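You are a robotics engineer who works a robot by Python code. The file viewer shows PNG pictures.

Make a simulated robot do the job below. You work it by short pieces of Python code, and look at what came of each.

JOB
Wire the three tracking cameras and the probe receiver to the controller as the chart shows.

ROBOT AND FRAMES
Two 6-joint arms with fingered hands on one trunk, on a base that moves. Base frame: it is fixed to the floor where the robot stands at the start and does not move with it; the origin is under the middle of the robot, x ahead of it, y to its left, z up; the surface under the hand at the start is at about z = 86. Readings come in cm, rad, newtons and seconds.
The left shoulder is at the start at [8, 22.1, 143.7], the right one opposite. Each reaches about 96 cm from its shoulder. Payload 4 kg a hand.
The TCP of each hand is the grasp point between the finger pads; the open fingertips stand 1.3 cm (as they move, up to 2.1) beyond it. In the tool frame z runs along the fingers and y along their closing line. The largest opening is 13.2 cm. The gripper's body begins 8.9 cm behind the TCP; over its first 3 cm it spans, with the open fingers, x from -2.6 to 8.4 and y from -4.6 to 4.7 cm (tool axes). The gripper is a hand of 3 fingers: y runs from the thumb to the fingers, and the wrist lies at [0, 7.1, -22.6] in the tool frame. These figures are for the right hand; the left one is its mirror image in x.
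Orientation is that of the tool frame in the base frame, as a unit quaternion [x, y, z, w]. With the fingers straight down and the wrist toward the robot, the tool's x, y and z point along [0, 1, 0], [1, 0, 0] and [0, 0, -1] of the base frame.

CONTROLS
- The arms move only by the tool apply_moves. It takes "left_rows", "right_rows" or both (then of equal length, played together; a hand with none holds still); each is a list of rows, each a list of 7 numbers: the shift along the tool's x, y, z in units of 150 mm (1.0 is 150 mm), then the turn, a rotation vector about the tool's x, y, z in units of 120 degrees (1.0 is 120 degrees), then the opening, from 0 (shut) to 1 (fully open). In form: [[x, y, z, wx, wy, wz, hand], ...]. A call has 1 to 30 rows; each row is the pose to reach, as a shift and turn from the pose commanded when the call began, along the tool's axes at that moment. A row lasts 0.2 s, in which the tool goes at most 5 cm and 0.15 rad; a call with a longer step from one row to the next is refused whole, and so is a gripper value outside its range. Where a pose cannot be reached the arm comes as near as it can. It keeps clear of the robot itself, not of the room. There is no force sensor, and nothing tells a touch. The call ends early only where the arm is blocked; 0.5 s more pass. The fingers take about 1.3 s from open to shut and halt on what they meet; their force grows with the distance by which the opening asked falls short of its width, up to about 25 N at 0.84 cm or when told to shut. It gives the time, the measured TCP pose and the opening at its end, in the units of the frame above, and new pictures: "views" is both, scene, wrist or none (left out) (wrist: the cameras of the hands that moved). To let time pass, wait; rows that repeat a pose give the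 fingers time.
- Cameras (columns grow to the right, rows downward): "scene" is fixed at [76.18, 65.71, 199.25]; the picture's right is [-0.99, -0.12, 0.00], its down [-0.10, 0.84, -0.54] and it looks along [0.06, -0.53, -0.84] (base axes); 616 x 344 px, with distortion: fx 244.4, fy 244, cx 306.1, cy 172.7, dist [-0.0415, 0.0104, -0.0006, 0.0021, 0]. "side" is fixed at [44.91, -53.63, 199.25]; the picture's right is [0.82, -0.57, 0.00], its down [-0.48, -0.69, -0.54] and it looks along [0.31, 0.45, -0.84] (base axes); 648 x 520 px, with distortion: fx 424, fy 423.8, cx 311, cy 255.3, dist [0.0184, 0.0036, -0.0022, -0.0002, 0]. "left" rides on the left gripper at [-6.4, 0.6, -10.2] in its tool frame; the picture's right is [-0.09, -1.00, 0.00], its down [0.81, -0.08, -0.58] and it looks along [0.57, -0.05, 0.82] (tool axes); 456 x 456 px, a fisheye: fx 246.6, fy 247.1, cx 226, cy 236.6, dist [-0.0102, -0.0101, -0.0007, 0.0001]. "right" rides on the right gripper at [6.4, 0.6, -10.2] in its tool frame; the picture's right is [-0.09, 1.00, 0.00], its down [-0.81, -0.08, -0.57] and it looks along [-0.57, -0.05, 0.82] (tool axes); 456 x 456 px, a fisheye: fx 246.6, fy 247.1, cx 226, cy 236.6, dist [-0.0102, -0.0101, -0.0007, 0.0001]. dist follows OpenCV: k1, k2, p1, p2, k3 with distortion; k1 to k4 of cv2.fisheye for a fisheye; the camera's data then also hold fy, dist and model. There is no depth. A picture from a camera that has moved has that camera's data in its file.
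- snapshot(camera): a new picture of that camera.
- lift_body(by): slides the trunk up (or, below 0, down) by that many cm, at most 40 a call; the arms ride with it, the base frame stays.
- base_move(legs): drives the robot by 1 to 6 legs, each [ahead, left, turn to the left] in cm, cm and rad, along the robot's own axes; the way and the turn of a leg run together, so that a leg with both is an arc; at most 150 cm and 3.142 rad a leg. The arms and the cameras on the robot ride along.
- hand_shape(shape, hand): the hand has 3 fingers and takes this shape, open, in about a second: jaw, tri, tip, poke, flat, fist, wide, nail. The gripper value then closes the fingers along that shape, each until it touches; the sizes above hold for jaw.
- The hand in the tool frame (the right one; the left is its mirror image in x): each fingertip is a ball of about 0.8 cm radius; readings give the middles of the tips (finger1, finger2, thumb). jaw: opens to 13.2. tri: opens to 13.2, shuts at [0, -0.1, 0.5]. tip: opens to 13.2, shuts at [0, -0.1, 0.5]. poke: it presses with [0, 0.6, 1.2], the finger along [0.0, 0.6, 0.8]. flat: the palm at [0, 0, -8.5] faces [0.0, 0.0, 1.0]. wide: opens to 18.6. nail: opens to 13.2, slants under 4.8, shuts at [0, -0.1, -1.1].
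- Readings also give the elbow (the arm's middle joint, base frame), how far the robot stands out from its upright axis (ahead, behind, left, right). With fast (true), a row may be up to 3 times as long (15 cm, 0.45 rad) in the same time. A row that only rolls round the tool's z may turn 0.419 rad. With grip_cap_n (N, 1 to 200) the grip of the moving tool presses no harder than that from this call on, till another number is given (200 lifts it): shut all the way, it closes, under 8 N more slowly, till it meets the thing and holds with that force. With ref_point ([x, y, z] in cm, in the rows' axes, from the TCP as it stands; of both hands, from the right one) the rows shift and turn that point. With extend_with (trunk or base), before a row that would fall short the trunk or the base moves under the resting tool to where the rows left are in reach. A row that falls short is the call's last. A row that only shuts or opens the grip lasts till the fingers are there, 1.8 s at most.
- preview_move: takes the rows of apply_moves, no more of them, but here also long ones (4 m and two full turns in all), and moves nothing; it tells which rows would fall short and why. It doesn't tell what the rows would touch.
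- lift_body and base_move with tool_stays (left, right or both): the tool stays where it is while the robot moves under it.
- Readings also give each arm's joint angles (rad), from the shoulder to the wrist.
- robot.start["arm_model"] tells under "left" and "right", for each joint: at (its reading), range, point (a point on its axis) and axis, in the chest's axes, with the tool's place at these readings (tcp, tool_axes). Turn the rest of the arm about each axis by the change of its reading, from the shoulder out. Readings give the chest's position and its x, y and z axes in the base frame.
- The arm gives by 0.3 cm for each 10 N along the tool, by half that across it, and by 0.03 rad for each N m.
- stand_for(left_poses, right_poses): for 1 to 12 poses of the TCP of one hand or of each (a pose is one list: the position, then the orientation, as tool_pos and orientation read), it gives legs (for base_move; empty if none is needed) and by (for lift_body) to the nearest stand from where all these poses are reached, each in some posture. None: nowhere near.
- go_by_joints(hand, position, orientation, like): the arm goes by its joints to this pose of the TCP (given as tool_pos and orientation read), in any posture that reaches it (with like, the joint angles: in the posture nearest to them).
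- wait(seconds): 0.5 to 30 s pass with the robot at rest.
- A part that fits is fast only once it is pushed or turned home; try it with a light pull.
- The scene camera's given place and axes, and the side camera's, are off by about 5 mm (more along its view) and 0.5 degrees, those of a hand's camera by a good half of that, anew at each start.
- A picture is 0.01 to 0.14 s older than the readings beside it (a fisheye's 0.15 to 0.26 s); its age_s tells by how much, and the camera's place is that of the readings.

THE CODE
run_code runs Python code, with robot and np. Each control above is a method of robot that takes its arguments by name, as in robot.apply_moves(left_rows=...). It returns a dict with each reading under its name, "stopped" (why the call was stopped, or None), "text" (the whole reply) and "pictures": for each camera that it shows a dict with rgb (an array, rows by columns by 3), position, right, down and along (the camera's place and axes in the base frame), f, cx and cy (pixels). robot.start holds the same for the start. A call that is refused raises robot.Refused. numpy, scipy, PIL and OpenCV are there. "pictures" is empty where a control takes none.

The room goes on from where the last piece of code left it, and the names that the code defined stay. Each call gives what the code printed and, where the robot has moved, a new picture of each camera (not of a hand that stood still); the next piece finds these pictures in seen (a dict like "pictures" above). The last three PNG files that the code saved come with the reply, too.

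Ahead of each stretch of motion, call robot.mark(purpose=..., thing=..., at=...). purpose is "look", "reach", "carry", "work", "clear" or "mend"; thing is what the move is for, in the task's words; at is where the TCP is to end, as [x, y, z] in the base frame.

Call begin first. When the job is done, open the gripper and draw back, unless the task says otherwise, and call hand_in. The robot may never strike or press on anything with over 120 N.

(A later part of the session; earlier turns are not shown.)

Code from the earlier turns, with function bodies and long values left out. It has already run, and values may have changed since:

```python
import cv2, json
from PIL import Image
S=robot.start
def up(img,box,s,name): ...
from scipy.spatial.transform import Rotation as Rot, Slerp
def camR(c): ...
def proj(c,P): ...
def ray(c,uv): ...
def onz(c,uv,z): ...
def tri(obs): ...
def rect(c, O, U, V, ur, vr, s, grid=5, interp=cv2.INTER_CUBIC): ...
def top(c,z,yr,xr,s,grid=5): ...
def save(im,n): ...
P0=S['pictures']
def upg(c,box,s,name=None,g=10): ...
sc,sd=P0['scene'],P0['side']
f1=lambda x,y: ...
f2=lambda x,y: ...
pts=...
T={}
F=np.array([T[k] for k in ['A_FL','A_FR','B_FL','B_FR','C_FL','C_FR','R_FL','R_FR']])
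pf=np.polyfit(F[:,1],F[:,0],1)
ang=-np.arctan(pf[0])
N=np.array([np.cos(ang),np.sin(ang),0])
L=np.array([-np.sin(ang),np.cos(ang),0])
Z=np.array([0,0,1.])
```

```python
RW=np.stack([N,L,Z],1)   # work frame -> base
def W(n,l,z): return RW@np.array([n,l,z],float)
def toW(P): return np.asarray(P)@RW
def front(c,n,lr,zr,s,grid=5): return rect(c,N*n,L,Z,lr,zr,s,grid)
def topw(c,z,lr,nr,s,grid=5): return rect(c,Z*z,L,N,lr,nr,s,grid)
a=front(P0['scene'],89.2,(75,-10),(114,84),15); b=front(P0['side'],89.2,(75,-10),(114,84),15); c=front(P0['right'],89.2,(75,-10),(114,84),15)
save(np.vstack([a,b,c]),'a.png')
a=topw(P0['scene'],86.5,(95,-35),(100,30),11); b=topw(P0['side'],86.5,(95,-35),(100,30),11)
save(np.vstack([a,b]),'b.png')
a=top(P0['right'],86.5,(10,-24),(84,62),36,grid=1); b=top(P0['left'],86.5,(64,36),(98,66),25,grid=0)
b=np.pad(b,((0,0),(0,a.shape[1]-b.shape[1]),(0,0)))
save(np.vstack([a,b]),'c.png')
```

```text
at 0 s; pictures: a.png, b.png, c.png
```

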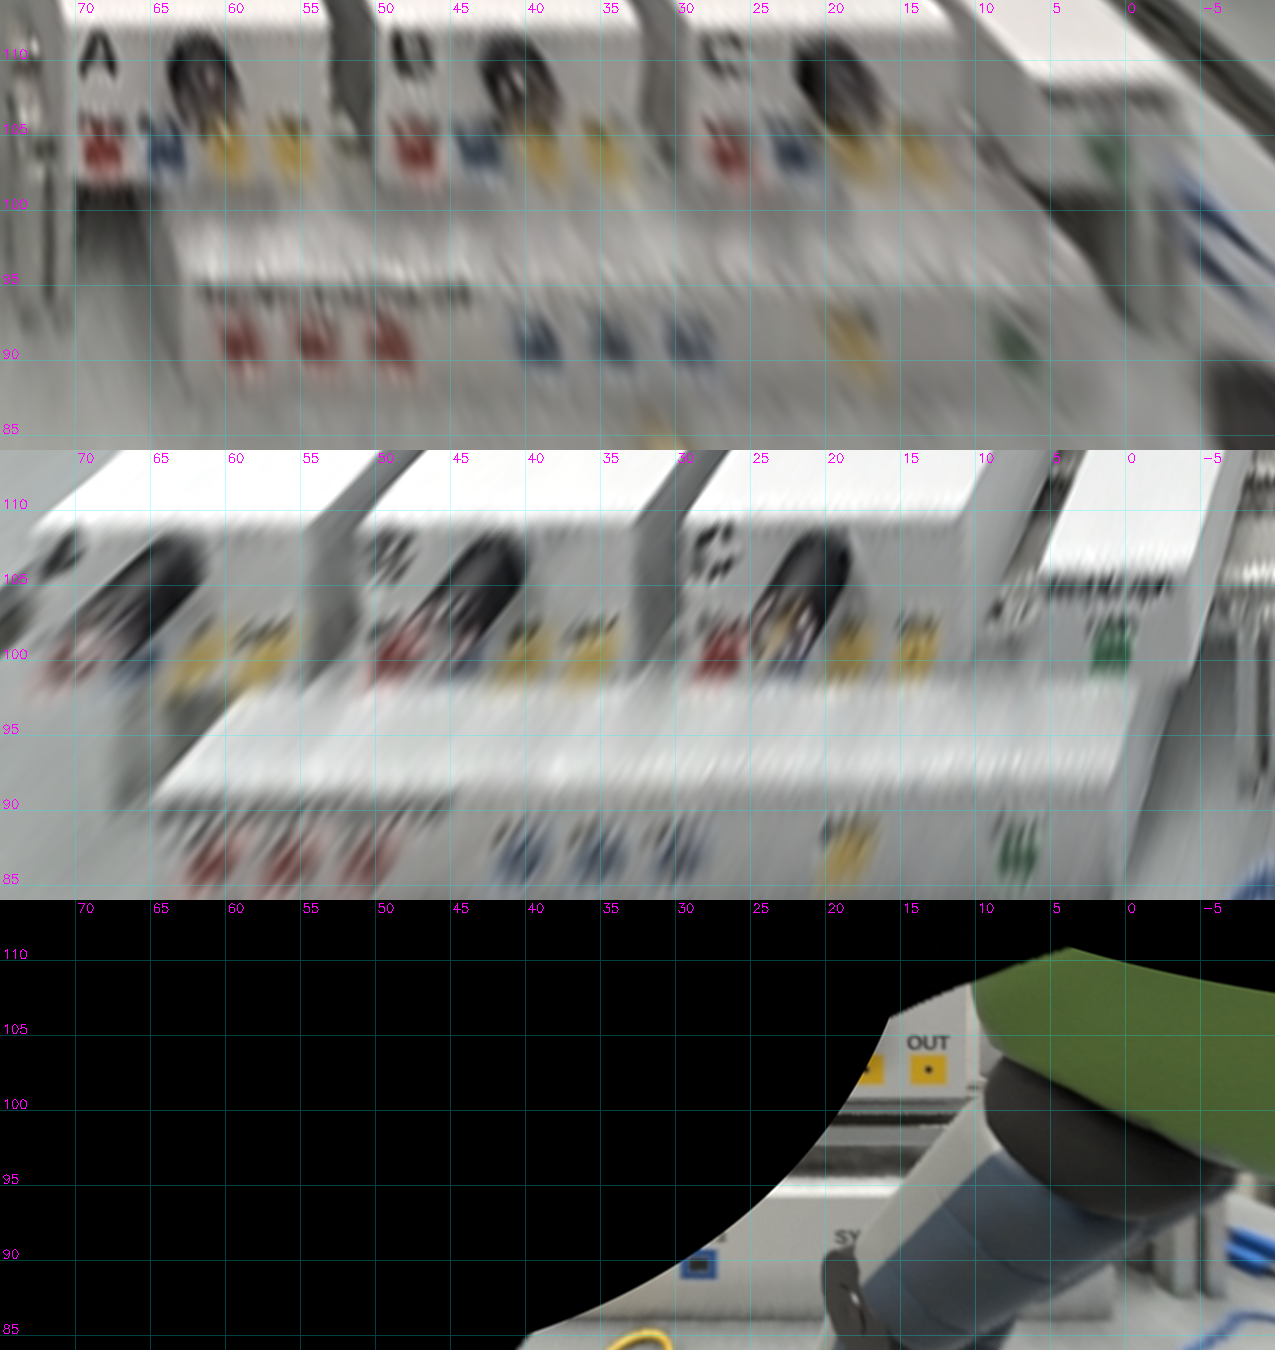

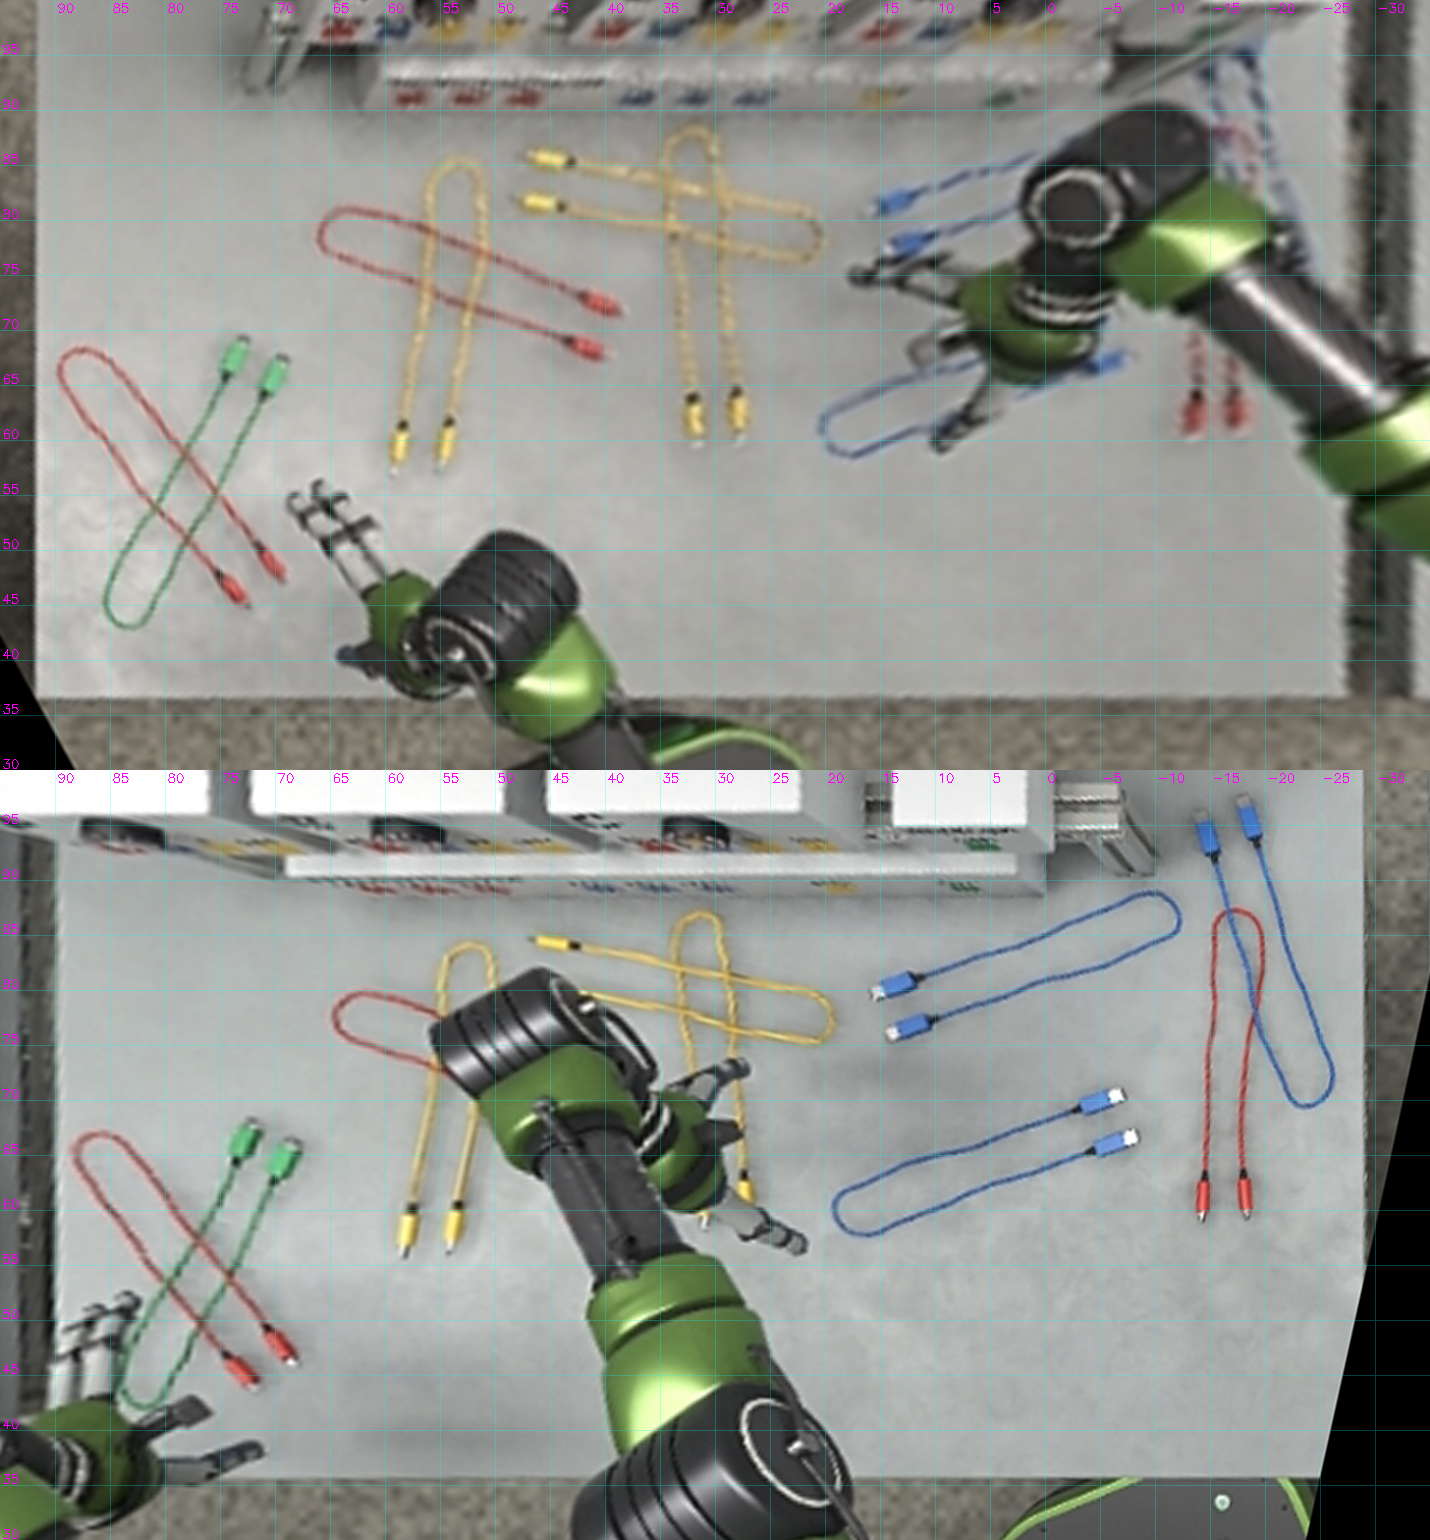

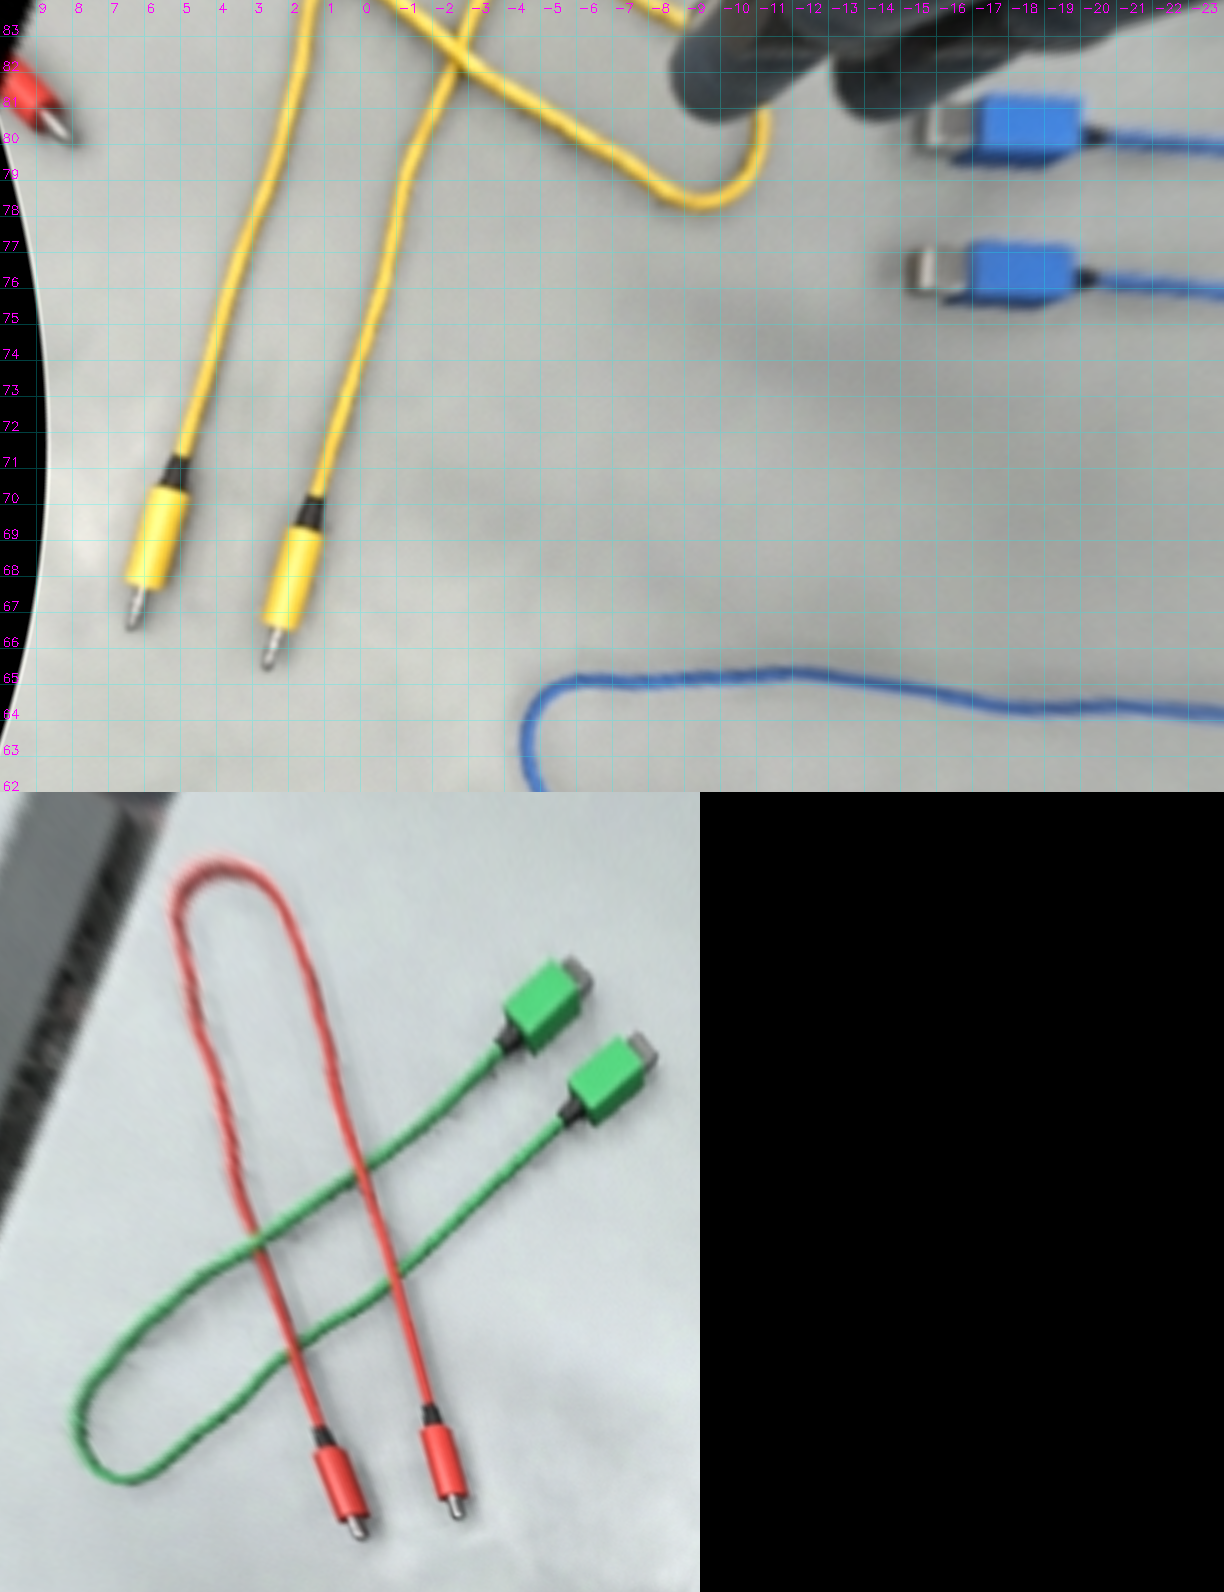

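```python
AM=S['arm_model']; JI=[0,1,3,4,5,6]
def rodr(a,t):
    K=np.array([[0,-a[2],a[1]],[a[2],0,-a[0]],[-a[1],a[0],0]]); return np.eye(3)+np.sin(t)*K+(1-np.cos(t))*K@K
def orth(R):
    u,s,vt=np.linalg.svd(R); return u@vt
MD={}
for h in ('left','right'):
    m=AM[h]; ax=np.array(m['axis'])[JI]; ax/=np.linalg.norm(ax,axis=1)[:,None]
    MD[h]=dict(q0=np.array(m['at'])[JI],ax=ax,pt=np.array(m['point'])[JI],rg=np.array(m['range'])[JI],p=np.array(m['tcp']),R=orth(np.array(m['tool_axes']).T))
def fk(h,q,full=False):
    m=MD[h]; R=np.eye(3); t=np.zeros(3); A=[];Pp=[]
    for i in range(6):
        A.append(R@m['ax'][i]); Pp.append(R@m['pt'][i]+t)
        Ri=rodr(m['ax'][i],q[i]-m['q0'][i]); ti=m['pt'][i]-Ri@m['pt'][i]
        t=R@ti+t; R=R@Ri
    p=R@m['p']+t; Rt=R@m['R']
    return (p,Rt,np.array(A),np.array(Pp)) if full else (p,Rt)
def rv(R): return Rot.from_matrix(R).as_rotvec()
def ik(h,ch,p,R,q,it=60,lim=True):
    # ch=(chest pos, chest R)
    pc=ch[1].T@(p-ch[0]); Rc=ch[1].T@R; q=np.array(q,float); rg=MD[h]['rg']
    for _ in range(it):
        pp,RR,A,Pp=fk(h,q,True)
        e=np.r_[(pc-pp)/20,rv(Rc@RR.T)]
        if np.linalg.norm(e)<1e-4: return q,True
        J=np.vstack([np.cross(A,pp-Pp).T/20,A.T])
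        dq=J.T@np.linalg.solve(J@J.T+1e-3*np.eye(6),e)
        dq*=min(1,0.5/np.abs(dq).max()); q=q+dq
        if lim: q=np.clip(q,rg[:,0],rg[:,1])
    return q,False
def ikall(h,ch,p,R):
    out=[]
    pc=ch[1].T@(p+R@np.array([0,7.1,-22.6])-ch[0]); s=1 if h=='left' else -1
    a=np.arctan2(pc[1]-22*s,pc[0]-7.4)*s
    for q4,q5 in [(0,-1),(0,1),(2,1),(-2,1),(2,-1),(-2,-1)]:
        for q6 in (-1.5,1.5):
            q,ok=ik(h,ch,p,R,[a,0.6,1.0,q4,q5,q6],40)
            if ok and not any(np.abs(q-o).max()<0.05 for o in out): out.append(q)
    return out
def marg(h,q):
    rg=MD[h]['rg']; return np.minimum(q-rg[:,0],rg[:,1]-q).min()
def chest_of(r): return (np.array(r['chest position']),orth(np.array(r['chest axes']).T))
def pose_of(r,h): return np.array(r[h+'_tool_pos'],float),Rot.from_quat(r[h+'_orientation']).as_matrix()
def q_of(r,h): return np.array(r[h+'_joint angles'])[JI]
ch=chest_of(S)
for h in MD:
    p,R=fk(h,q_of(S,h)); pm,Rm=pose_of(S,h); print(h,ch[1]@p+ch[0]-pm,rv(ch[1]@R@Rm.T))
    p,R,A,Pp=fk(h,q_of(S,h),True); print('joint pts in tool',((Pp-p)@R).round(1),(A@R).round(2))
def grasp_R(h,yaw,tilt,cfg='B'):
    # yaw: direction in which the plug points, degrees from N toward L
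    a=np.radians(yaw); t=np.radians(tilt); d=np.cos(a)*N+np.sin(a)*L
    z=np.sin(t)*d-np.cos(t)*Z; cam=-np.cos(t)*d-np.sin(t)*Z
    if cfg=='A': cam=-cam
    x=cam if h=='right' else -cam
    return np.stack([x,np.cross(z,x),z],1)
def stand(n,l,z,yaw=0): 
    return (W(n,l,z),RW@rodr(Z,np.radians(yaw)))
picks={'R1':(45.5,72,-145),'G':(67,71,-26),'Y1':(58.5,56,175),'R2':(70,41,-105),'Y2':(82,45,85),'Y3':(62,30,182),'B1':(78,13,110),'B2':(68,-5,-70),'R3':(61,-15,180),'B3':(94,-16,15)}
socks={'P1':(87,58.7,89.7),'D2':(87,33.6,89.7),'PROBE':(87,6,89.7),'APWR':(87,68,102.7),'BIN':(87,38,102.7),'LINK':(87,0,102.7)}
for st in [(5,30,140),(10,30,143)]:
  ch=stand(*st); print('stand',st)
  for h in ('right','left'):
    for k,(n,l,y) in picks.items():
        qs=ikall(h,ch,W(n,l,87.2),grasp_R(h,y,35)); print(h,k,[q.round(1).tolist() for q in qs])
    for k,v in socks.items():
        qs=ikall(h,ch,W(*v),grasp_R(h,0,35)); print(h,k,[q.round(1).tolist() for q in qs])
```

```text
left [-0.51789888 -0.04243788  0.44240573] [ 0.00258924 -0.00387896  0.00123423]
joint pts in tool [[-10.5 -28.1 -79.3]
 [-12.2 -32.8 -70.2]
 [ -9.9 -24.  -33.6]
 [ -7.  -14.5 -27.6]
 [ -0.    7.1 -22.6]
 [ -0.    2.6 -17.2]] [[ 0.16  0.45 -0.88]
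 [-0.95  0.31 -0.02]
 [-0.95  0.31 -0.02]
 [-0.3  -0.93 -0.22]
 [-0.94  0.25  0.21]
 [-0.    0.64 -0.77]]
right [-0.45943021  0.00855925  0.32067143] [ 0.00229177 -0.00224461  0.00136247]
joint pts in tool [[-15.9 -59.5 -55.3]
 [-15.9 -59.5 -44.9]
 [ -7.5 -24.3 -34.6]
 [ -5.2 -14.9 -28.2]
 [ -0.    7.1 -22.6]
 [  0.    2.6 -17.2]] [[-0.   -0.    1.  ]
 [-0.97  0.23 -0.  ]
 [-0.97  0.23 -0.  ]
 [ 0.23  0.94  0.24]
 [-0.97  0.19  0.16]
 [ 0.   -0.64  0.77]]
stand (5, 30, 140)
right R1 []
right G []
right Y1 []
right R2 []
right Y2 []
right Y3 []
right B1 []
right B2 []
right R3 []
right B3 []
right P1 []
right D2 []
right PROBE [[-0.1, 0.7, 0.7, -0.9, -1.1, -1.0], [-0.1, 0.7, 0.7, 2.3, 1.1, 2.1]]
right APWR []
right BIN []
right LINK [[0.0, 0.7, 1.1, -0.7, -1.3, -1.4], [0.0, 0.7, 1.1, 2.4, 1.3, 1.8]]
left R1 []
left G [[0.4, 0.2, 1.6, -0.1, -0.9, -2.2]]
left Y1 []
left R2 [[0.1, 0.5, 1.2, 0.8, -1.1, 2.9], [0.1, 0.5, 1.2, -2.4, 1.1, -0.3]]
left Y2 []
left Y3 []
left B1 []
left B2 []
left R3 []
left B3 []
left P1 [[-0.0, 0.7, 0.8, -0.8, -1.1, -1.1], [-0.0, 0.7, 0.8, 2.3, 1.1, 2.1]]
left D2 []
left PROBE []
left APWR [[0.1, 0.7, 1.1, -0.7, -1.2, -1.5], [0.1, 0.7, 1.1, 2.5, 1.2, 1.7]]
left BIN [[-0.3, 0.9, 0.9, -0.9, -1.5, -1.1], [-0.3, 0.9, 0.9, 2.3, 1.5, 2.1]]
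left LINK []
stand (10, 30, 143)
right R1 []
right G []
right Y1 []
right R2 []
right Y2 [[-0.4, 0.9, 0.2, 0.3, -0.3, -2.6], [-0.4, 0.9, 0.2, -2.9, 0.3, 0.5]]
right Y3 [[-0.3, 0.7, 0.6, 0.8, -1.7, 2.0], [-0.3, 0.7, 0.6, -2.3, 1.7, -1.2]]
right B1 [[0.2, 0.7, 0.7, 0.9, -1.1, 2.5], [0.2, 0.7, 0.7, -2.2, 1.1, -0.6]]
right B2 []
right R3 []
right B3 []
right P1 []
right D2 []
right PROBE [[-0.1, 0.5, 1.0, -0.8, -1.2, -1.1], [-0.1, 0.5, 1.0, 2.3, 1.2, 2.1]]
right APWR []
right BIN [[-0.6, 1.0, 0.5, -0.9, -1.5, -0.7], [-0.6, 1.0, 0.5, 2.2, 1.5, 2.4]]
right LINK [[0.0, 0.6, 1.4, -0.7, -1.4, -1.4], [0.0, 0.6, 1.4, 2.4, 1.4, 1.7]]
left R1 []
left G [[0.5, 0.0, 1.6, -0.0, -0.8, -2.3]]
left Y1 []
left R2 [[0.1, 0.3, 1.3, 0.8, -1.1, 2.9], [0.1, 0.3, 1.3, -2.4, 1.1, -0.3]]
left Y2 []
left Y3 [[-0.2, 0.7, 0.7, 0.8, -1.7, 2.0], [-0.2, 0.7, 0.7, -2.3, 1.7, -1.1]]
left B1 []
left B2 [[-0.9, 0.9, 0.3, -0.9, -0.6, -1.1], [-0.9, 0.9, 0.3, 2.2, 0.6, 2.1]]
left R3 []
left B3 []
left P1 [[-0.0, 0.5, 1.0, -0.8, -1.1, -1.1], [-0.0, 0.5, 1.0, 2.3, 1.1, 2.0]]
left D2 [[-0.4, 0.8, 0.5, -0.9, -1.3, -0.7], [-0.4, 0.8, 0.5, 2.2, 1.3, 2.5]]
left PROBE []
left APWR [[0.2, 0.6, 1.3, -0.6, -1.3, -1.5], [0.2, 0.6, 1.3, 2.5, 1.3, 1.6]]
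left BIN [[-0.4, 0.7, 1.2, -0.9, -1.5, -1.1], [-0.4, 0.7, 1.2, 2.3, 1.5, 2.0]]
left LINK []
at 0 s; pictures: none, as the robot has not moved
```

```python
upg(P0['scene'],(330,0,616,344),4,'a.png',g=20)
upg(P0['left'],(0,100,456,456),3,'b.png',g=0)
upg(P0['side'],(0,200,260,520),4,'c.png',g=20)
P,e=tri([(sc,np.array([400,251])),(sd,np.array([149,415]))]);print(P,e)
for uv in [(381,225),(378,255),(395,207),(385,270),(450,270)]: print(uv,onz(sc,uv,P[2]).round(1))
for uv in [(160,397),(183,415),(188,470)]: print(uv,onz(sd,uv,P[2]).round(1))
```

```text
[14.66786796 13.238772   24.38856182] [array([1.2, 0.3]), array([ 2.2, -0.6])]
(381, 225) [28.2 -4.9 24.4]
(378, 255) [31.2 17.7 24.4]
(395, 207) [ 16.7 -21.1  24.4]
(385, 270) [26.7 27.3 24.4]
(450, 270) [-17.8  22.5  24.4]
(160, 397) [20.2 17.5 24.4]
(183, 415) [24.8  5.9 24.4]
(188, 470) [ 18.  -12.9  24.4]
at 0 s; pictures: a.png, b.png, c.png
```

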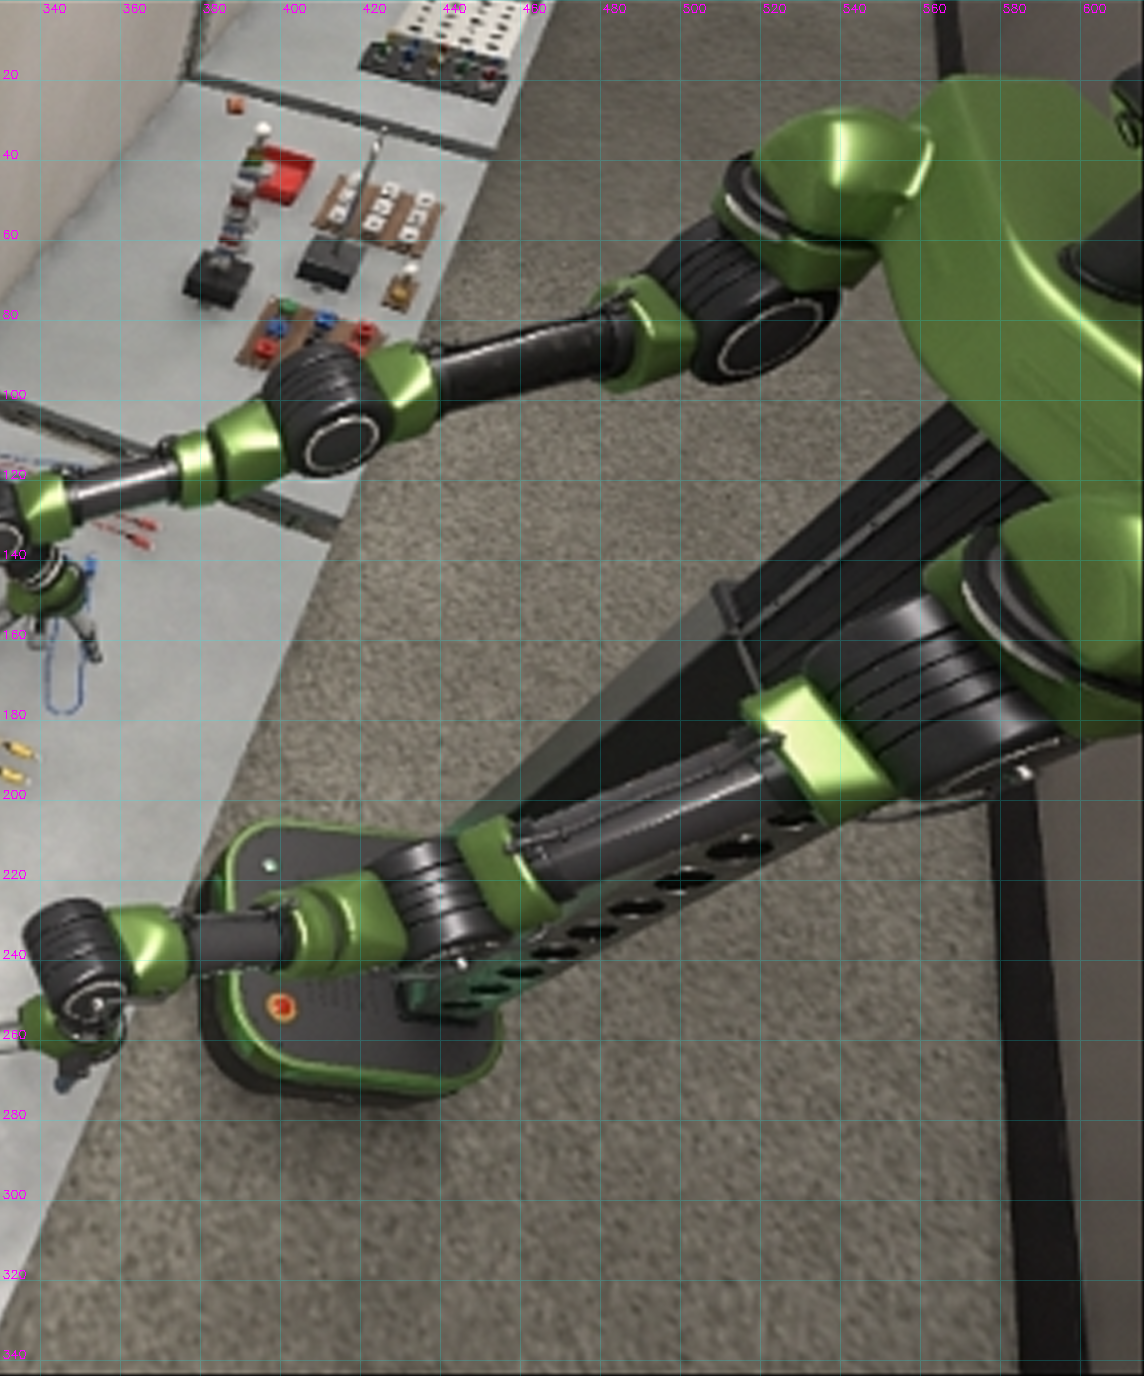

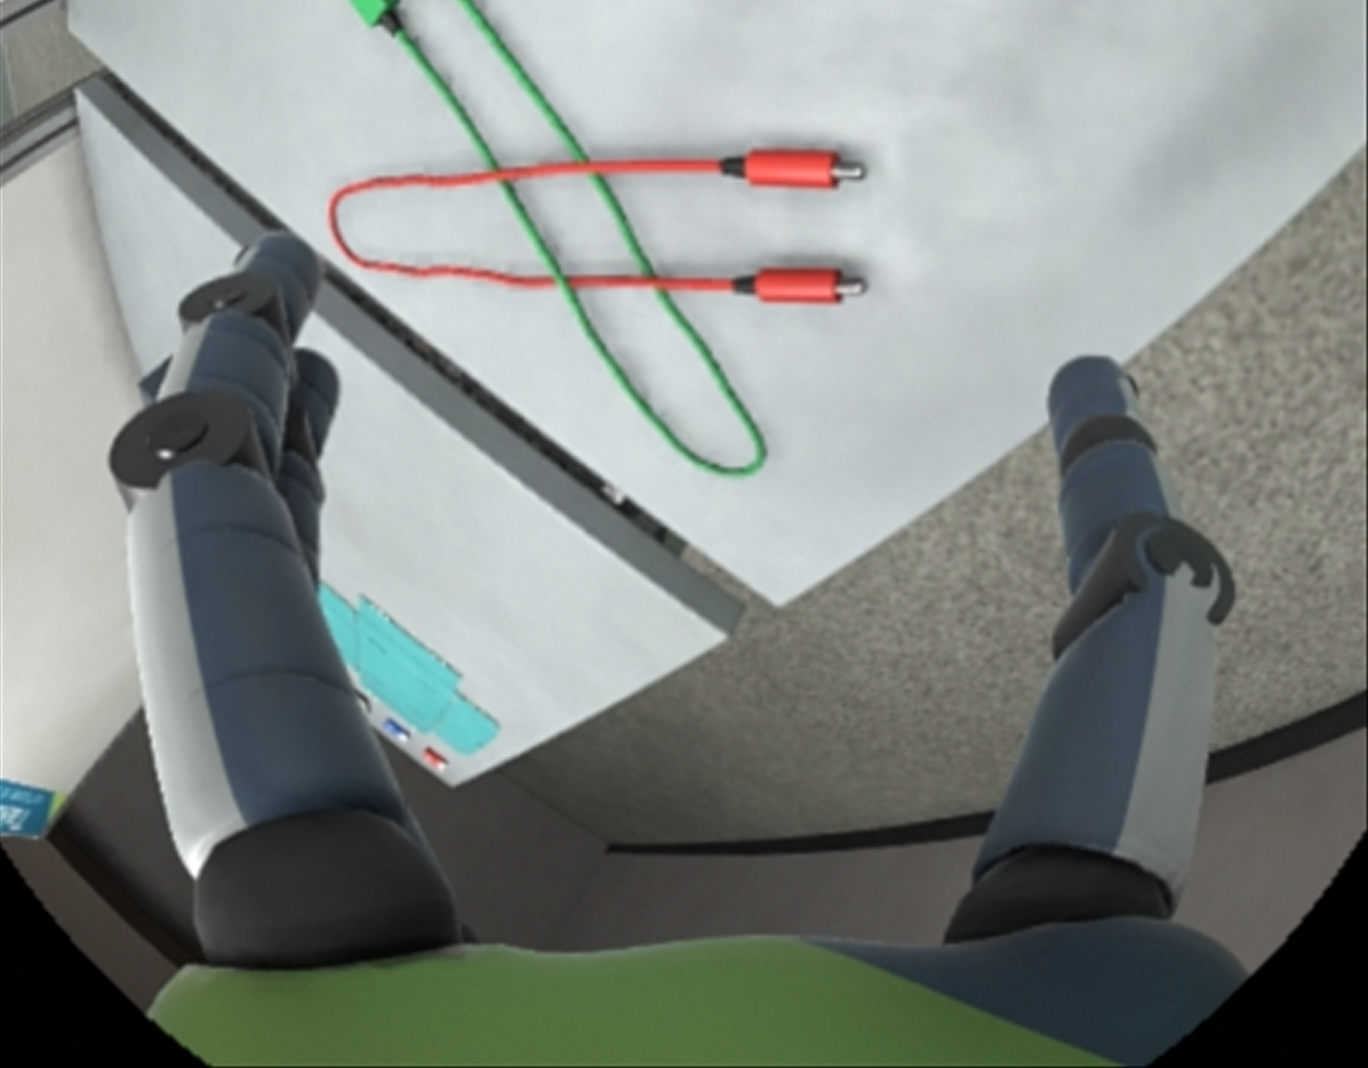

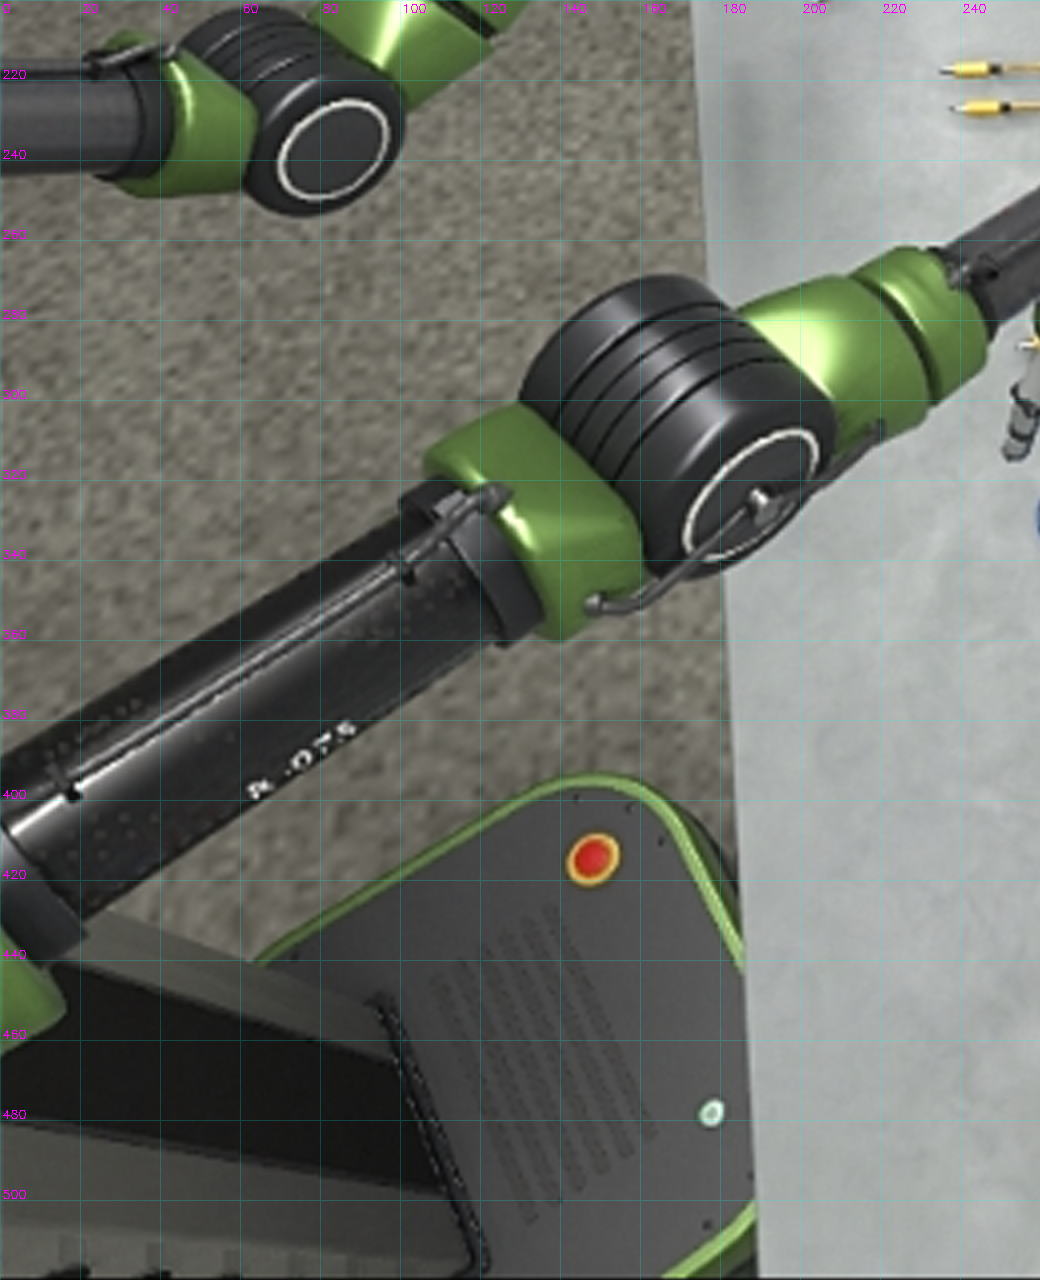

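```python
WR=np.array([0,7.1,-22.6])
def sub1(a,u,v):
    u=u-a*(a@u); v=v-a*(a@v); return np.arctan2(a@np.cross(u,v),u@v)
def wrap(a): return (a+np.pi)%(2*np.pi)-np.pi
for h,m in MD.items():
    m['w0']=m['p']+m['R']@WR
    m['l1']=np.linalg.norm(m['pt'][2]-m['pt'][1]); m['l2']=np.linalg.norm(m['w0']-m['pt'][2]); print(m['l1'],m['l2'])
def aik(h,ch,p,R,lim=True):
    m=MD[h]; pc=ch[1].T@(p-ch[0]); Rc=ch[1].T@R; w=pc+Rc@WR; ax=m['ax'];pt=m['pt'];q0=m['q0']
    d1=sub1(ax[0],m['w0']-pt[1],w-pt[1]); R1=rodr(ax[0],d1); w1=R1.T@(w-pt[1])
    D=np.linalg.norm(w1); l1,l2=m['l1'],m['l2']; c=(D*D-l1*l1-l2*l2)/(2*l1*l2)
    if abs(c)>1: return []
    u=pt[2]-pt[1]; v=m['w0']-pt[2]; cur=sub1(ax[2],u,v); d3=np.arccos(c)-cur
    R3=rodr(ax[2],d3); d2=sub1(ax[1],u+R3@v,w1); Ra=R1@rodr(ax[1],d2)@R3
    Rw=Ra.T@Rc@m['R'].T; t=Rw@ax[5]
    cur=sub1(ax[4],ax[3],ax[5]); b=np.arccos(np.clip(ax[3]@t,-1,1)); out=[]
    for s in (1,-1):
        d5=wrap(s*b-cur); R5=rodr(ax[4],d5); d4=sub1(ax[3],R5@ax[5],t); R6=(rodr(ax[3],d4)@R5).T@Rw
        d6=sub1(ax[5],ax[4],R6@ax[4]); q=wrap(q0+np.array([d1,d2,d3,d4,d5,d6]))
        if not lim or marg(h,q)>=0: out.append(q)
    return out
ch=stand(10,30,143); print(aik('right',ch,W(87,6,89.7),grasp_R('right',0,35)))
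def best(h,ch,p,R):
    qs=aik(h,ch,p,R); return max([marg(h,q) for q in qs],default=-1)
for cfg,tilt in (('B',35),('A',50)):
 for st in [(12,36,135),(16,36,135),(16,30,138),(20,36,140),(16,36,128),(16,50,135)]:
  ch=stand(*st); print(cfg,'stand',st)
  for h in ('right','left'):
    print('  ',h,' '.join('%s:%.1f'%(k,best(h,ch,W(n,l,87.2),grasp_R(h,y,tilt,cfg))) for k,(n,l,y) in picks.items()).replace('-1.0','-'),'|',' '.join('%s:%.1f'%(k,best(h,ch,W(*v),grasp_R(h,0,tilt,cfg))) for k,v in socks.items()).replace('-1.0','-'))
```

```text
37.69380187776234 34.429497887932584
37.685746642464174 34.42598258540715
[array([-0.09340814,  0.54343408,  0.99372268,  2.30547549,  1.16375278,
        2.08806682]), array([-0.09340814,  0.54343408,  0.99372268, -0.83612835, -1.1636607 ,
       -1.05355699])]
B stand (12, 36, 135)
   right R1:- G:- Y1:0.5 R2:- Y2:0.4 Y3:- B1:0.6 B2:- R3:- B3:0.3 | P1:- D2:0.5 PROBE:0.7 APWR:- BIN:0.3 LINK:0.5
   left R1:- G:0.6 Y1:- R2:0.4 Y2:- Y3:0.2 B1:- B2:0.5 R3:- B3:- | P1:0.6 D2:0.5 PROBE:- APWR:0.5 BIN:0.3 LINK:-
B stand (16, 36, 135)
   right R1:- G:- Y1:0.5 R2:- Y2:0.5 Y3:- B1:0.6 B2:- R3:- B3:0.8 | P1:- D2:0.4 PROBE:0.7 APWR:- BIN:0.2 LINK:0.5
   left R1:- G:0.5 Y1:- R2:0.4 Y2:- Y3:0.2 B1:- B2:0.7 R3:- B3:- | P1:0.6 D2:0.4 PROBE:- APWR:0.4 BIN:0.2 LINK:-
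B stand (16, 30, 138)
   right R1:- G:- Y1:0.6 R2:- Y2:0.6 Y3:0.1 B1:0.5 B2:- R3:- B3:0.9 | P1:- D2:0.4 PROBE:0.7 APWR:- BIN:0.2 LINK:0.5
   left R1:- G:0.6 Y1:- R2:0.4 Y2:- Y3:0.1 B1:- B2:0.9 R3:- B3:- | P1:0.7 D2:0.5 PROBE:- APWR:0.6 BIN:0.3 LINK:-
B stand (20, 36, 140)
   right R1:- G:- Y1:0.5 R2:- Y2:0.5 Y3:0.0 B1:0.6 B2:- R3:- B3:0.9 | P1:- D2:0.4 PROBE:0.7 APWR:- BIN:0.2 LINK:0.5
   left R1:- G:0.5 Y1:- R2:0.4 Y2:- Y3:0.3 B1:- B2:0.7 R3:- B3:- | P1:0.6 D2:0.4 PROBE:- APWR:0.5 BIN:0.2 LINK:-
B stand (16, 36, 128)
   right R1:- G:- Y1:0.3 R2:- Y2:0.5 Y3:- B1:0.4 B2:- R3:- B3:1.0 | P1:- D2:0.3 PROBE:0.5 APWR:- BIN:0.1 LINK:0.4
   left R1:- G:0.3 Y1:- R2:0.3 Y2:- Y3:0.1 B1:- B2:0.9 R3:- B3:- | P1:0.5 D2:0.3 PROBE:- APWR:0.3 BIN:0.1 LINK:-
B stand (16, 50, 135)
   right R1:0.1 G:- Y1:0.2 R2:- Y2:0.2 Y3:- B1:0.5 B2:0.1 R3:- B3:- | P1:0.4 D2:0.5 PROBE:0.9 APWR:0.2 BIN:0.3 LINK:0.6
   left R1:- G:0.4 Y1:- R2:0.2 Y2:- Y3:0.5 B1:- B2:- R3:- B3:- | P1:0.4 D2:- PROBE:- APWR:0.3 BIN:0.2 LINK:-
A stand (12, 36, 135)
   right R1:- G:- Y1:- R2:- Y2:- Y3:- B1:- B2:0.6 R3:0.2 B3:- | P1:0.7 D2:1.1 PROBE:0.7 APWR:0.5 BIN:0.9 LINK:0.5
   left R1:- G:0.0 Y1:- R2:- Y2:0.7 Y3:- B1:- B2:- R3:- B3:- | P1:0.8 D2:1.2 PROBE:- APWR:0.5 BIN:0.8 LINK:-
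A stand (16, 36, 135)
   right R1:- G:0.4 Y1:- R2:0.4 Y2:- Y3:- B1:- B2:0.6 R3:0.1 B3:- | P1:0.9 D2:1.0 PROBE:0.7 APWR:0.8 BIN:0.8 LINK:0.4
   left R1:- G:- Y1:- R2:- Y2:0.7 Y3:- B1:- B2:0.4 R3:- B3:- | P1:0.8 D2:1.1 PROBE:0.5 APWR:0.4 BIN:0.8 LINK:0.5
A stand (16, 30, 138)
   right R1:- G:- Y1:- R2:- Y2:- Y3:- B1:- B2:0.3 R3:0.1 B3:- | P1:- D2:1.2 PROBE:0.8 APWR:- BIN:1.0 LINK:0.5
   left R1:- G:- Y1:- R2:- Y2:0.7 Y3:- B1:- B2:0.7 R3:- B3:- | P1:0.7 D2:1.1 PROBE:0.7 APWR:0.4 BIN:0.8 LINK:0.9
A stand (20, 36, 140)
   right R1:- G:- Y1:- R2:0.3 Y2:- Y3:- B1:- B2:0.6 R3:0.2 B3:- | P1:0.9 D2:1.0 PROBE:0.7 APWR:0.9 BIN:0.8 LINK:0.4
   left R1:- G:- Y1:- R2:- Y2:0.8 Y3:- B1:- B2:0.4 R3:- B3:- | P1:0.8 D2:1.1 PROBE:0.5 APWR:0.5 BIN:0.7 LINK:0.7
A stand (16, 36, 128)
   right R1:- G:0.6 Y1:- R2:0.2 Y2:0.0 Y3:- B1:- B2:0.4 R3:0.0 B3:- | P1:1.1 D2:0.9 PROBE:0.6 APWR:0.9 BIN:0.7 LINK:0.3
   left R1:- G:- Y1:- R2:- Y2:0.7 Y3:- B1:- B2:0.7 R3:- B3:- | P1:0.7 D2:0.9 PROBE:0.8 APWR:0.3 BIN:0.6 LINK:0.7
A stand (16, 50, 135)
   right R1:- G:0.5 Y1:- R2:0.4 Y2:- Y3:- B1:- B2:0.7 R3:- B3:- | P1:1.2 D2:0.9 PROBE:0.5 APWR:1.0 BIN:0.7 LINK:0.3
   left R1:- G:0.2 Y1:- R2:- Y2:- Y3:- B1:- B2:- R3:- B3:- | P1:1.0 D2:1.1 PROBE:- APWR:0.6 BIN:1.0 LINK:-
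at 0 s; pictures: none, as the robot has not moved
```

```python
ST={'r':S}; TZ=86.0; PN=89.2
GR={'left':1.0,'right':1.0}; LOG=[]
def cur(h): return pose_of(ST['r'],h)
def keep(r,tag=''):
    ST['r']=r
    for k,c in r.get('pictures',{}).items():
        if k in('left','right'): c['tool']=pose_of(r,k); c['tips']=np.array(r[k+'_fingertips']); c['tag']=tag
        c['name']=k; LOG.append(c); ST[k]=c
    if r.get('stopped'): print('STOPPED:',r['stopped'])
    return r
for k,c in S['pictures'].items():
    c['name']=k
    if k in('left','right'): c['tool']=pose_of(S,k); c['tips']=np.array(S[k+'_fingertips']); c['tag']='start'
    LOG.append(c); ST[k]=c
def chest():
    r=ST['r']; c=np.array(r['chest position']); return (c+rodr(Z,r['robot x, y, heading'][2])@np.array([0.25,0,-0.3]),orth(np.array(r['chest axes']).T))
def hand_pts(h,g=0.3):
    s=1 if h=='right' else -1; P=[]; w=0.8+g*6.6
    for y in (-1,1):
        P+=[([0,y*w,0.5],0.8),([0,y*(w+1.2),-4],1.2),([1.6*s,y*max(3,w*.8),-7],1.2),([-1.6*s,y*max(3,w*.8),-7],1.2)]
        P+=[([-1.0*s,y*3,-10.5],1.7)]
    P+=[([6.4*s,0.6,-10.6],2.0),([0,0,-13],4.5),([0,2.6,-17.2],4.2),([0,7.1,-22.6],6.0)]
    return np.array([p for p,r in P]),np.array([r for p,r in P])
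BOX=[((89.2,99,),(-0.5,62.5),(86,94.3)),((89.2,98),(10.3,70.5),(100.5,111.4)),((89.2,98),(-4.8,5.3),(100.5,108)),((91,96),(-8,74),(86,101)),
     ((87,90),(17,21.6),(105,110)),((87,90),(38.2,42.8),(105,110)),((87,90),(59.3,63.9),(105,110)),((108,120),(-100,200),(0,250)),((36.3,110),(-160,220),(80,86))]
def clear(P,r,boxes=None):
    Q=toW(P); best=(99,None,None)
    for i,b in enumerate(boxes or BOX):
        b=np.array(b); d=np.linalg.norm(np.maximum(0,np.maximum(b[:,0]-Q,Q-b[:,1])),axis=1)-r
        j=d.argmin()
        if d[j]<best[0]: best=(round(float(d[j]),1),i,int(j))
    return best
def arm_pts(h,ch,q,p,R,g=0.3):
    hp,hr=hand_pts(h,g); _,_,A,Pp=fk(h,q,True); Pp=Pp@ch[1].T+ch[0]
    ex=[Pp[2]+(Pp[4]-Pp[2])*t for t in (0,.25,.5,.75)]+[Pp[1]+(Pp[2]-Pp[1])*t for t in (.4,.7)]
    return np.vstack([hp@R.T+p,ex]),np.r_[hr,[7,5,4,4,4.5,4.5]]
def track(h,poses,ch=None,q=None):
    ch=ch or chest(); q=q_of(ST['r'],h) if q is None else q; Q=[]
    for p,R in poses:
        qs=aik(h,ch,p,R,False)
        if not qs: Q.append(None); continue
        qs=[q+wrap(x-q) for x in qs]; q=min(qs,key=lambda x:np.abs(x-q).sum()); Q.append(q)
    return Q
def check(h,poses,ch=None,q=None,g=0.3,pr=True,other=True):
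    ch=ch or chest(); q0=q_of(ST['r'],h) if q is None else q; Q=track(h,poses,ch,q0)
    if any(x is None for x in Q):
        if pr: print(h,'OUT OF REACH at',[i for i,x in enumerate(Q) if x is None])
        return None
    mg=[marg(h,x) for x in Q]; st=np.abs(np.diff(np.array([q0]+Q),axis=0)).max()
    o='left' if h=='right' else 'right'; oP,orr=arm_pts(o,ch,q_of(ST['r'],o),*cur(o),GR[o])
    cl=[];oc=[]
    for x,(p,R) in zip(Q,poses):
        P,r=arm_pts(h,ch,x,p,R,g); cl.append(clear(P,r)); oc.append((np.linalg.norm(P[:,None]-oP[None],axis=2)-r[:,None]-orr[None]).min())
    i=int(np.argmin([c[0] for c in cl]))
    d=dict(n=len(poses),marg=round(min(mg),2),at=int(np.argmin(mg)),jstep=round(st,2),clear=cl[i],cat=i,other=round(min(oc),1) if other else None,qend=Q[-1].round(2).tolist())
    if pr: print(h,d)
    return d
def retime(dense,vmax=4.0,wmax=0.135,n=None,ease=True):
    p=np.array([d[0] for d in dense]); Rs=Rot.from_matrix(np.array([d[1] for d in dense]))
    ds=np.maximum(np.linalg.norm(np.diff(p,axis=0),axis=1)/vmax,(Rs[1:]*Rs[:-1].inv()).magnitude()/wmax)+1e-9
    s=np.r_[0,np.cumsum(ds)]; tot=s[-1]
    k=int(np.ceil(tot+(2.2 if ease else 0))) if n is None else n; k=max(k,1)
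    w=np.ones(k)
    if ease and k>=5: w[0]=w[-1]=0.3; w[1]=w[-2]=0.7
    elif ease and k>=3: w[0]=w[-1]=0.55
    t=np.minimum(np.cumsum(w)/w.sum()*tot,tot); RR=Slerp(s,Rs)(t).as_matrix()
    return [(np.array([np.interp(ti,s,p[:,j]) for j in range(3)]),RR[i]) for i,ti in enumerate(t)]
def bez(pts,u):
    pts=[np.array(x,float) for x in pts]
    while len(pts)>1: pts=[a*(1-u)+b*u for a,b in zip(pts,pts[1:])]
    return pts[0]
def sstep(u,a,b): 
    x=np.clip((u-a)/(b-a),0,1); return x*x*(3-2*x)*0.5+x*0.5
def curve(h,p1,R1,via=(),mode='slerp',win=(0,1),start=None,ch=None,q=None,branch=None,m=80):
    p0,R0=start or cur(h); us=np.linspace(0,1,m); ps=[bez([p0,*via,p1],u) for u in us]
    if mode=='joint':
        ch=ch or chest(); q=q_of(ST['r'],h) if q is None else q
        q0=track(h,[(p0,R0)],ch,q)[0]; qs=aik(h,ch,p1,R1); q1=min(qs,key=lambda x:np.abs(x-q0).sum()) if branch is None else [x for x in qs if x[4]*branch>0][0]
        Rs=[ch[1]@fk(h,q0+(q1-q0)*sstep(u,*win))[1] for u in us]
    else:
        v=rv(R1@R0.T)
        if mode=='long': a=np.linalg.norm(v); v=v/a*(a-2*np.pi)
        Rs=[Rot.from_rotvec(v*sstep(u,*win)).as_matrix()@R0 for u in us]
    return list(zip(ps,Rs))
def rows_of(h,poses,g):
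    p0,R0=cur(h); g=np.broadcast_to(g,len(poses))
    return [[*(R0.T@(p-p0)/15),*(rv(R0.T@R)/np.radians(120)),float(x)] for (p,R),x in zip(poses,g)]
def run(plans,views='both',tag='',**kw):
    # plans: {hand:(poses,grip or list)}
    n=len(next(iter(plans.values()))[0]); G={h:np.broadcast_to(GR[h] if g is None else g,n) for h,(ps,g) in plans.items()}
    k=int(np.ceil(n/30)); cuts=np.linspace(0,n,k+1).round().astype(int)
    for a,b in zip(cuts,cuts[1:]):
        args={h+'_rows':rows_of(h,ps[a:b],G[h][a:b]) for h,(ps,g) in plans.items()}
        r=keep(robot.apply_moves(**args,views=views if b==n else 'none',**kw),tag)
        for h in plans: GR[h]=float(G[h][b-1])
        if r['stopped']: break
    for h,(ps,g) in plans.items():
        p,R=cur(h); print(h,'at W',toW(p).round(2),'err',toW(p-ps[-1][0]).round(2),np.degrees(toW(rv(R@ps[-1][1].T))).round(1),'open',r[h+'_opening'],'t',r['time_s'])
    return r
ch1=stand(16,30,143.5); ch0=chest()
def back(p,R): # pose after the drive -> same pose on the robot before the drive
    M=ch0[1]@ch1[1].T; return M@(p-ch1[0])+ch0[0],M@R
tR=back(W(72,36,101),grasp_R('right',85,35)); tL=back(W(60,72,106),grasp_R('left',-20,35))
print(tR[0],tL[0])
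for h,t in (('right',tR),('left',tL)):
    print(h,[x.round(2) for x in aik(h,ch0,*t)])
    for mode in ('slerp','joint'):
        ps=retime(curve(h,*t,mode=mode)); check(h,ps,g=1)
```

```text
[ 56.57381364   6.12763815 100.71594628] [ 44.59333455  42.13264351 105.72670567]
right [array([-0.38,  0.19,  1.84,  0.12, -1.15, -2.45])]
right {'n': 25, 'marg': np.float64(-0.28), 'at': 4, 'jstep': np.float64(0.23), 'clear': (10.2, 8, 0), 'cat': 8, 'other': np.float64(23.6), 'qend': [-0.38, 0.19, 1.84, 0.12, -1.15, -2.45]}
Traceback (most recent call last):
  File "code9", line 109, in <module>
    ps=retime(curve(h,*t,mode=mode)); check(h,ps,g=1)
              ~~~~~^^^^^^^^^^^^^^^^
  File "code9", line 79, in curve
    q0=track(h,[(p0,R0)],ch,q)[0]; qs=aik(h,ch,p1,R1); q1=min(qs,key=lambda x:np.abs(x-q0).sum()) if branch is None else [x for x in qs if x[4]*branch>0][0]
                                                          ~~~^^^^^^^^^^^^^^^^^^^^^^^^^^^^^^^^^^^^
  File "code9", line 79, in <lambda>
    q0=track(h,[(p0,R0)],ch,q)[0]; qs=aik(h,ch,p1,R1); q1=min(qs,key=lambda x:np.abs(x-q0).sum()) if branch is None else [x for x in qs if x[4]*branch>0][0]
                                                                                     ~^~~
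TypeError: unsupported operand type(s) for -: 'float' and 'NoneType'
at 0 s; pictures: none, as the robot has not moved
```

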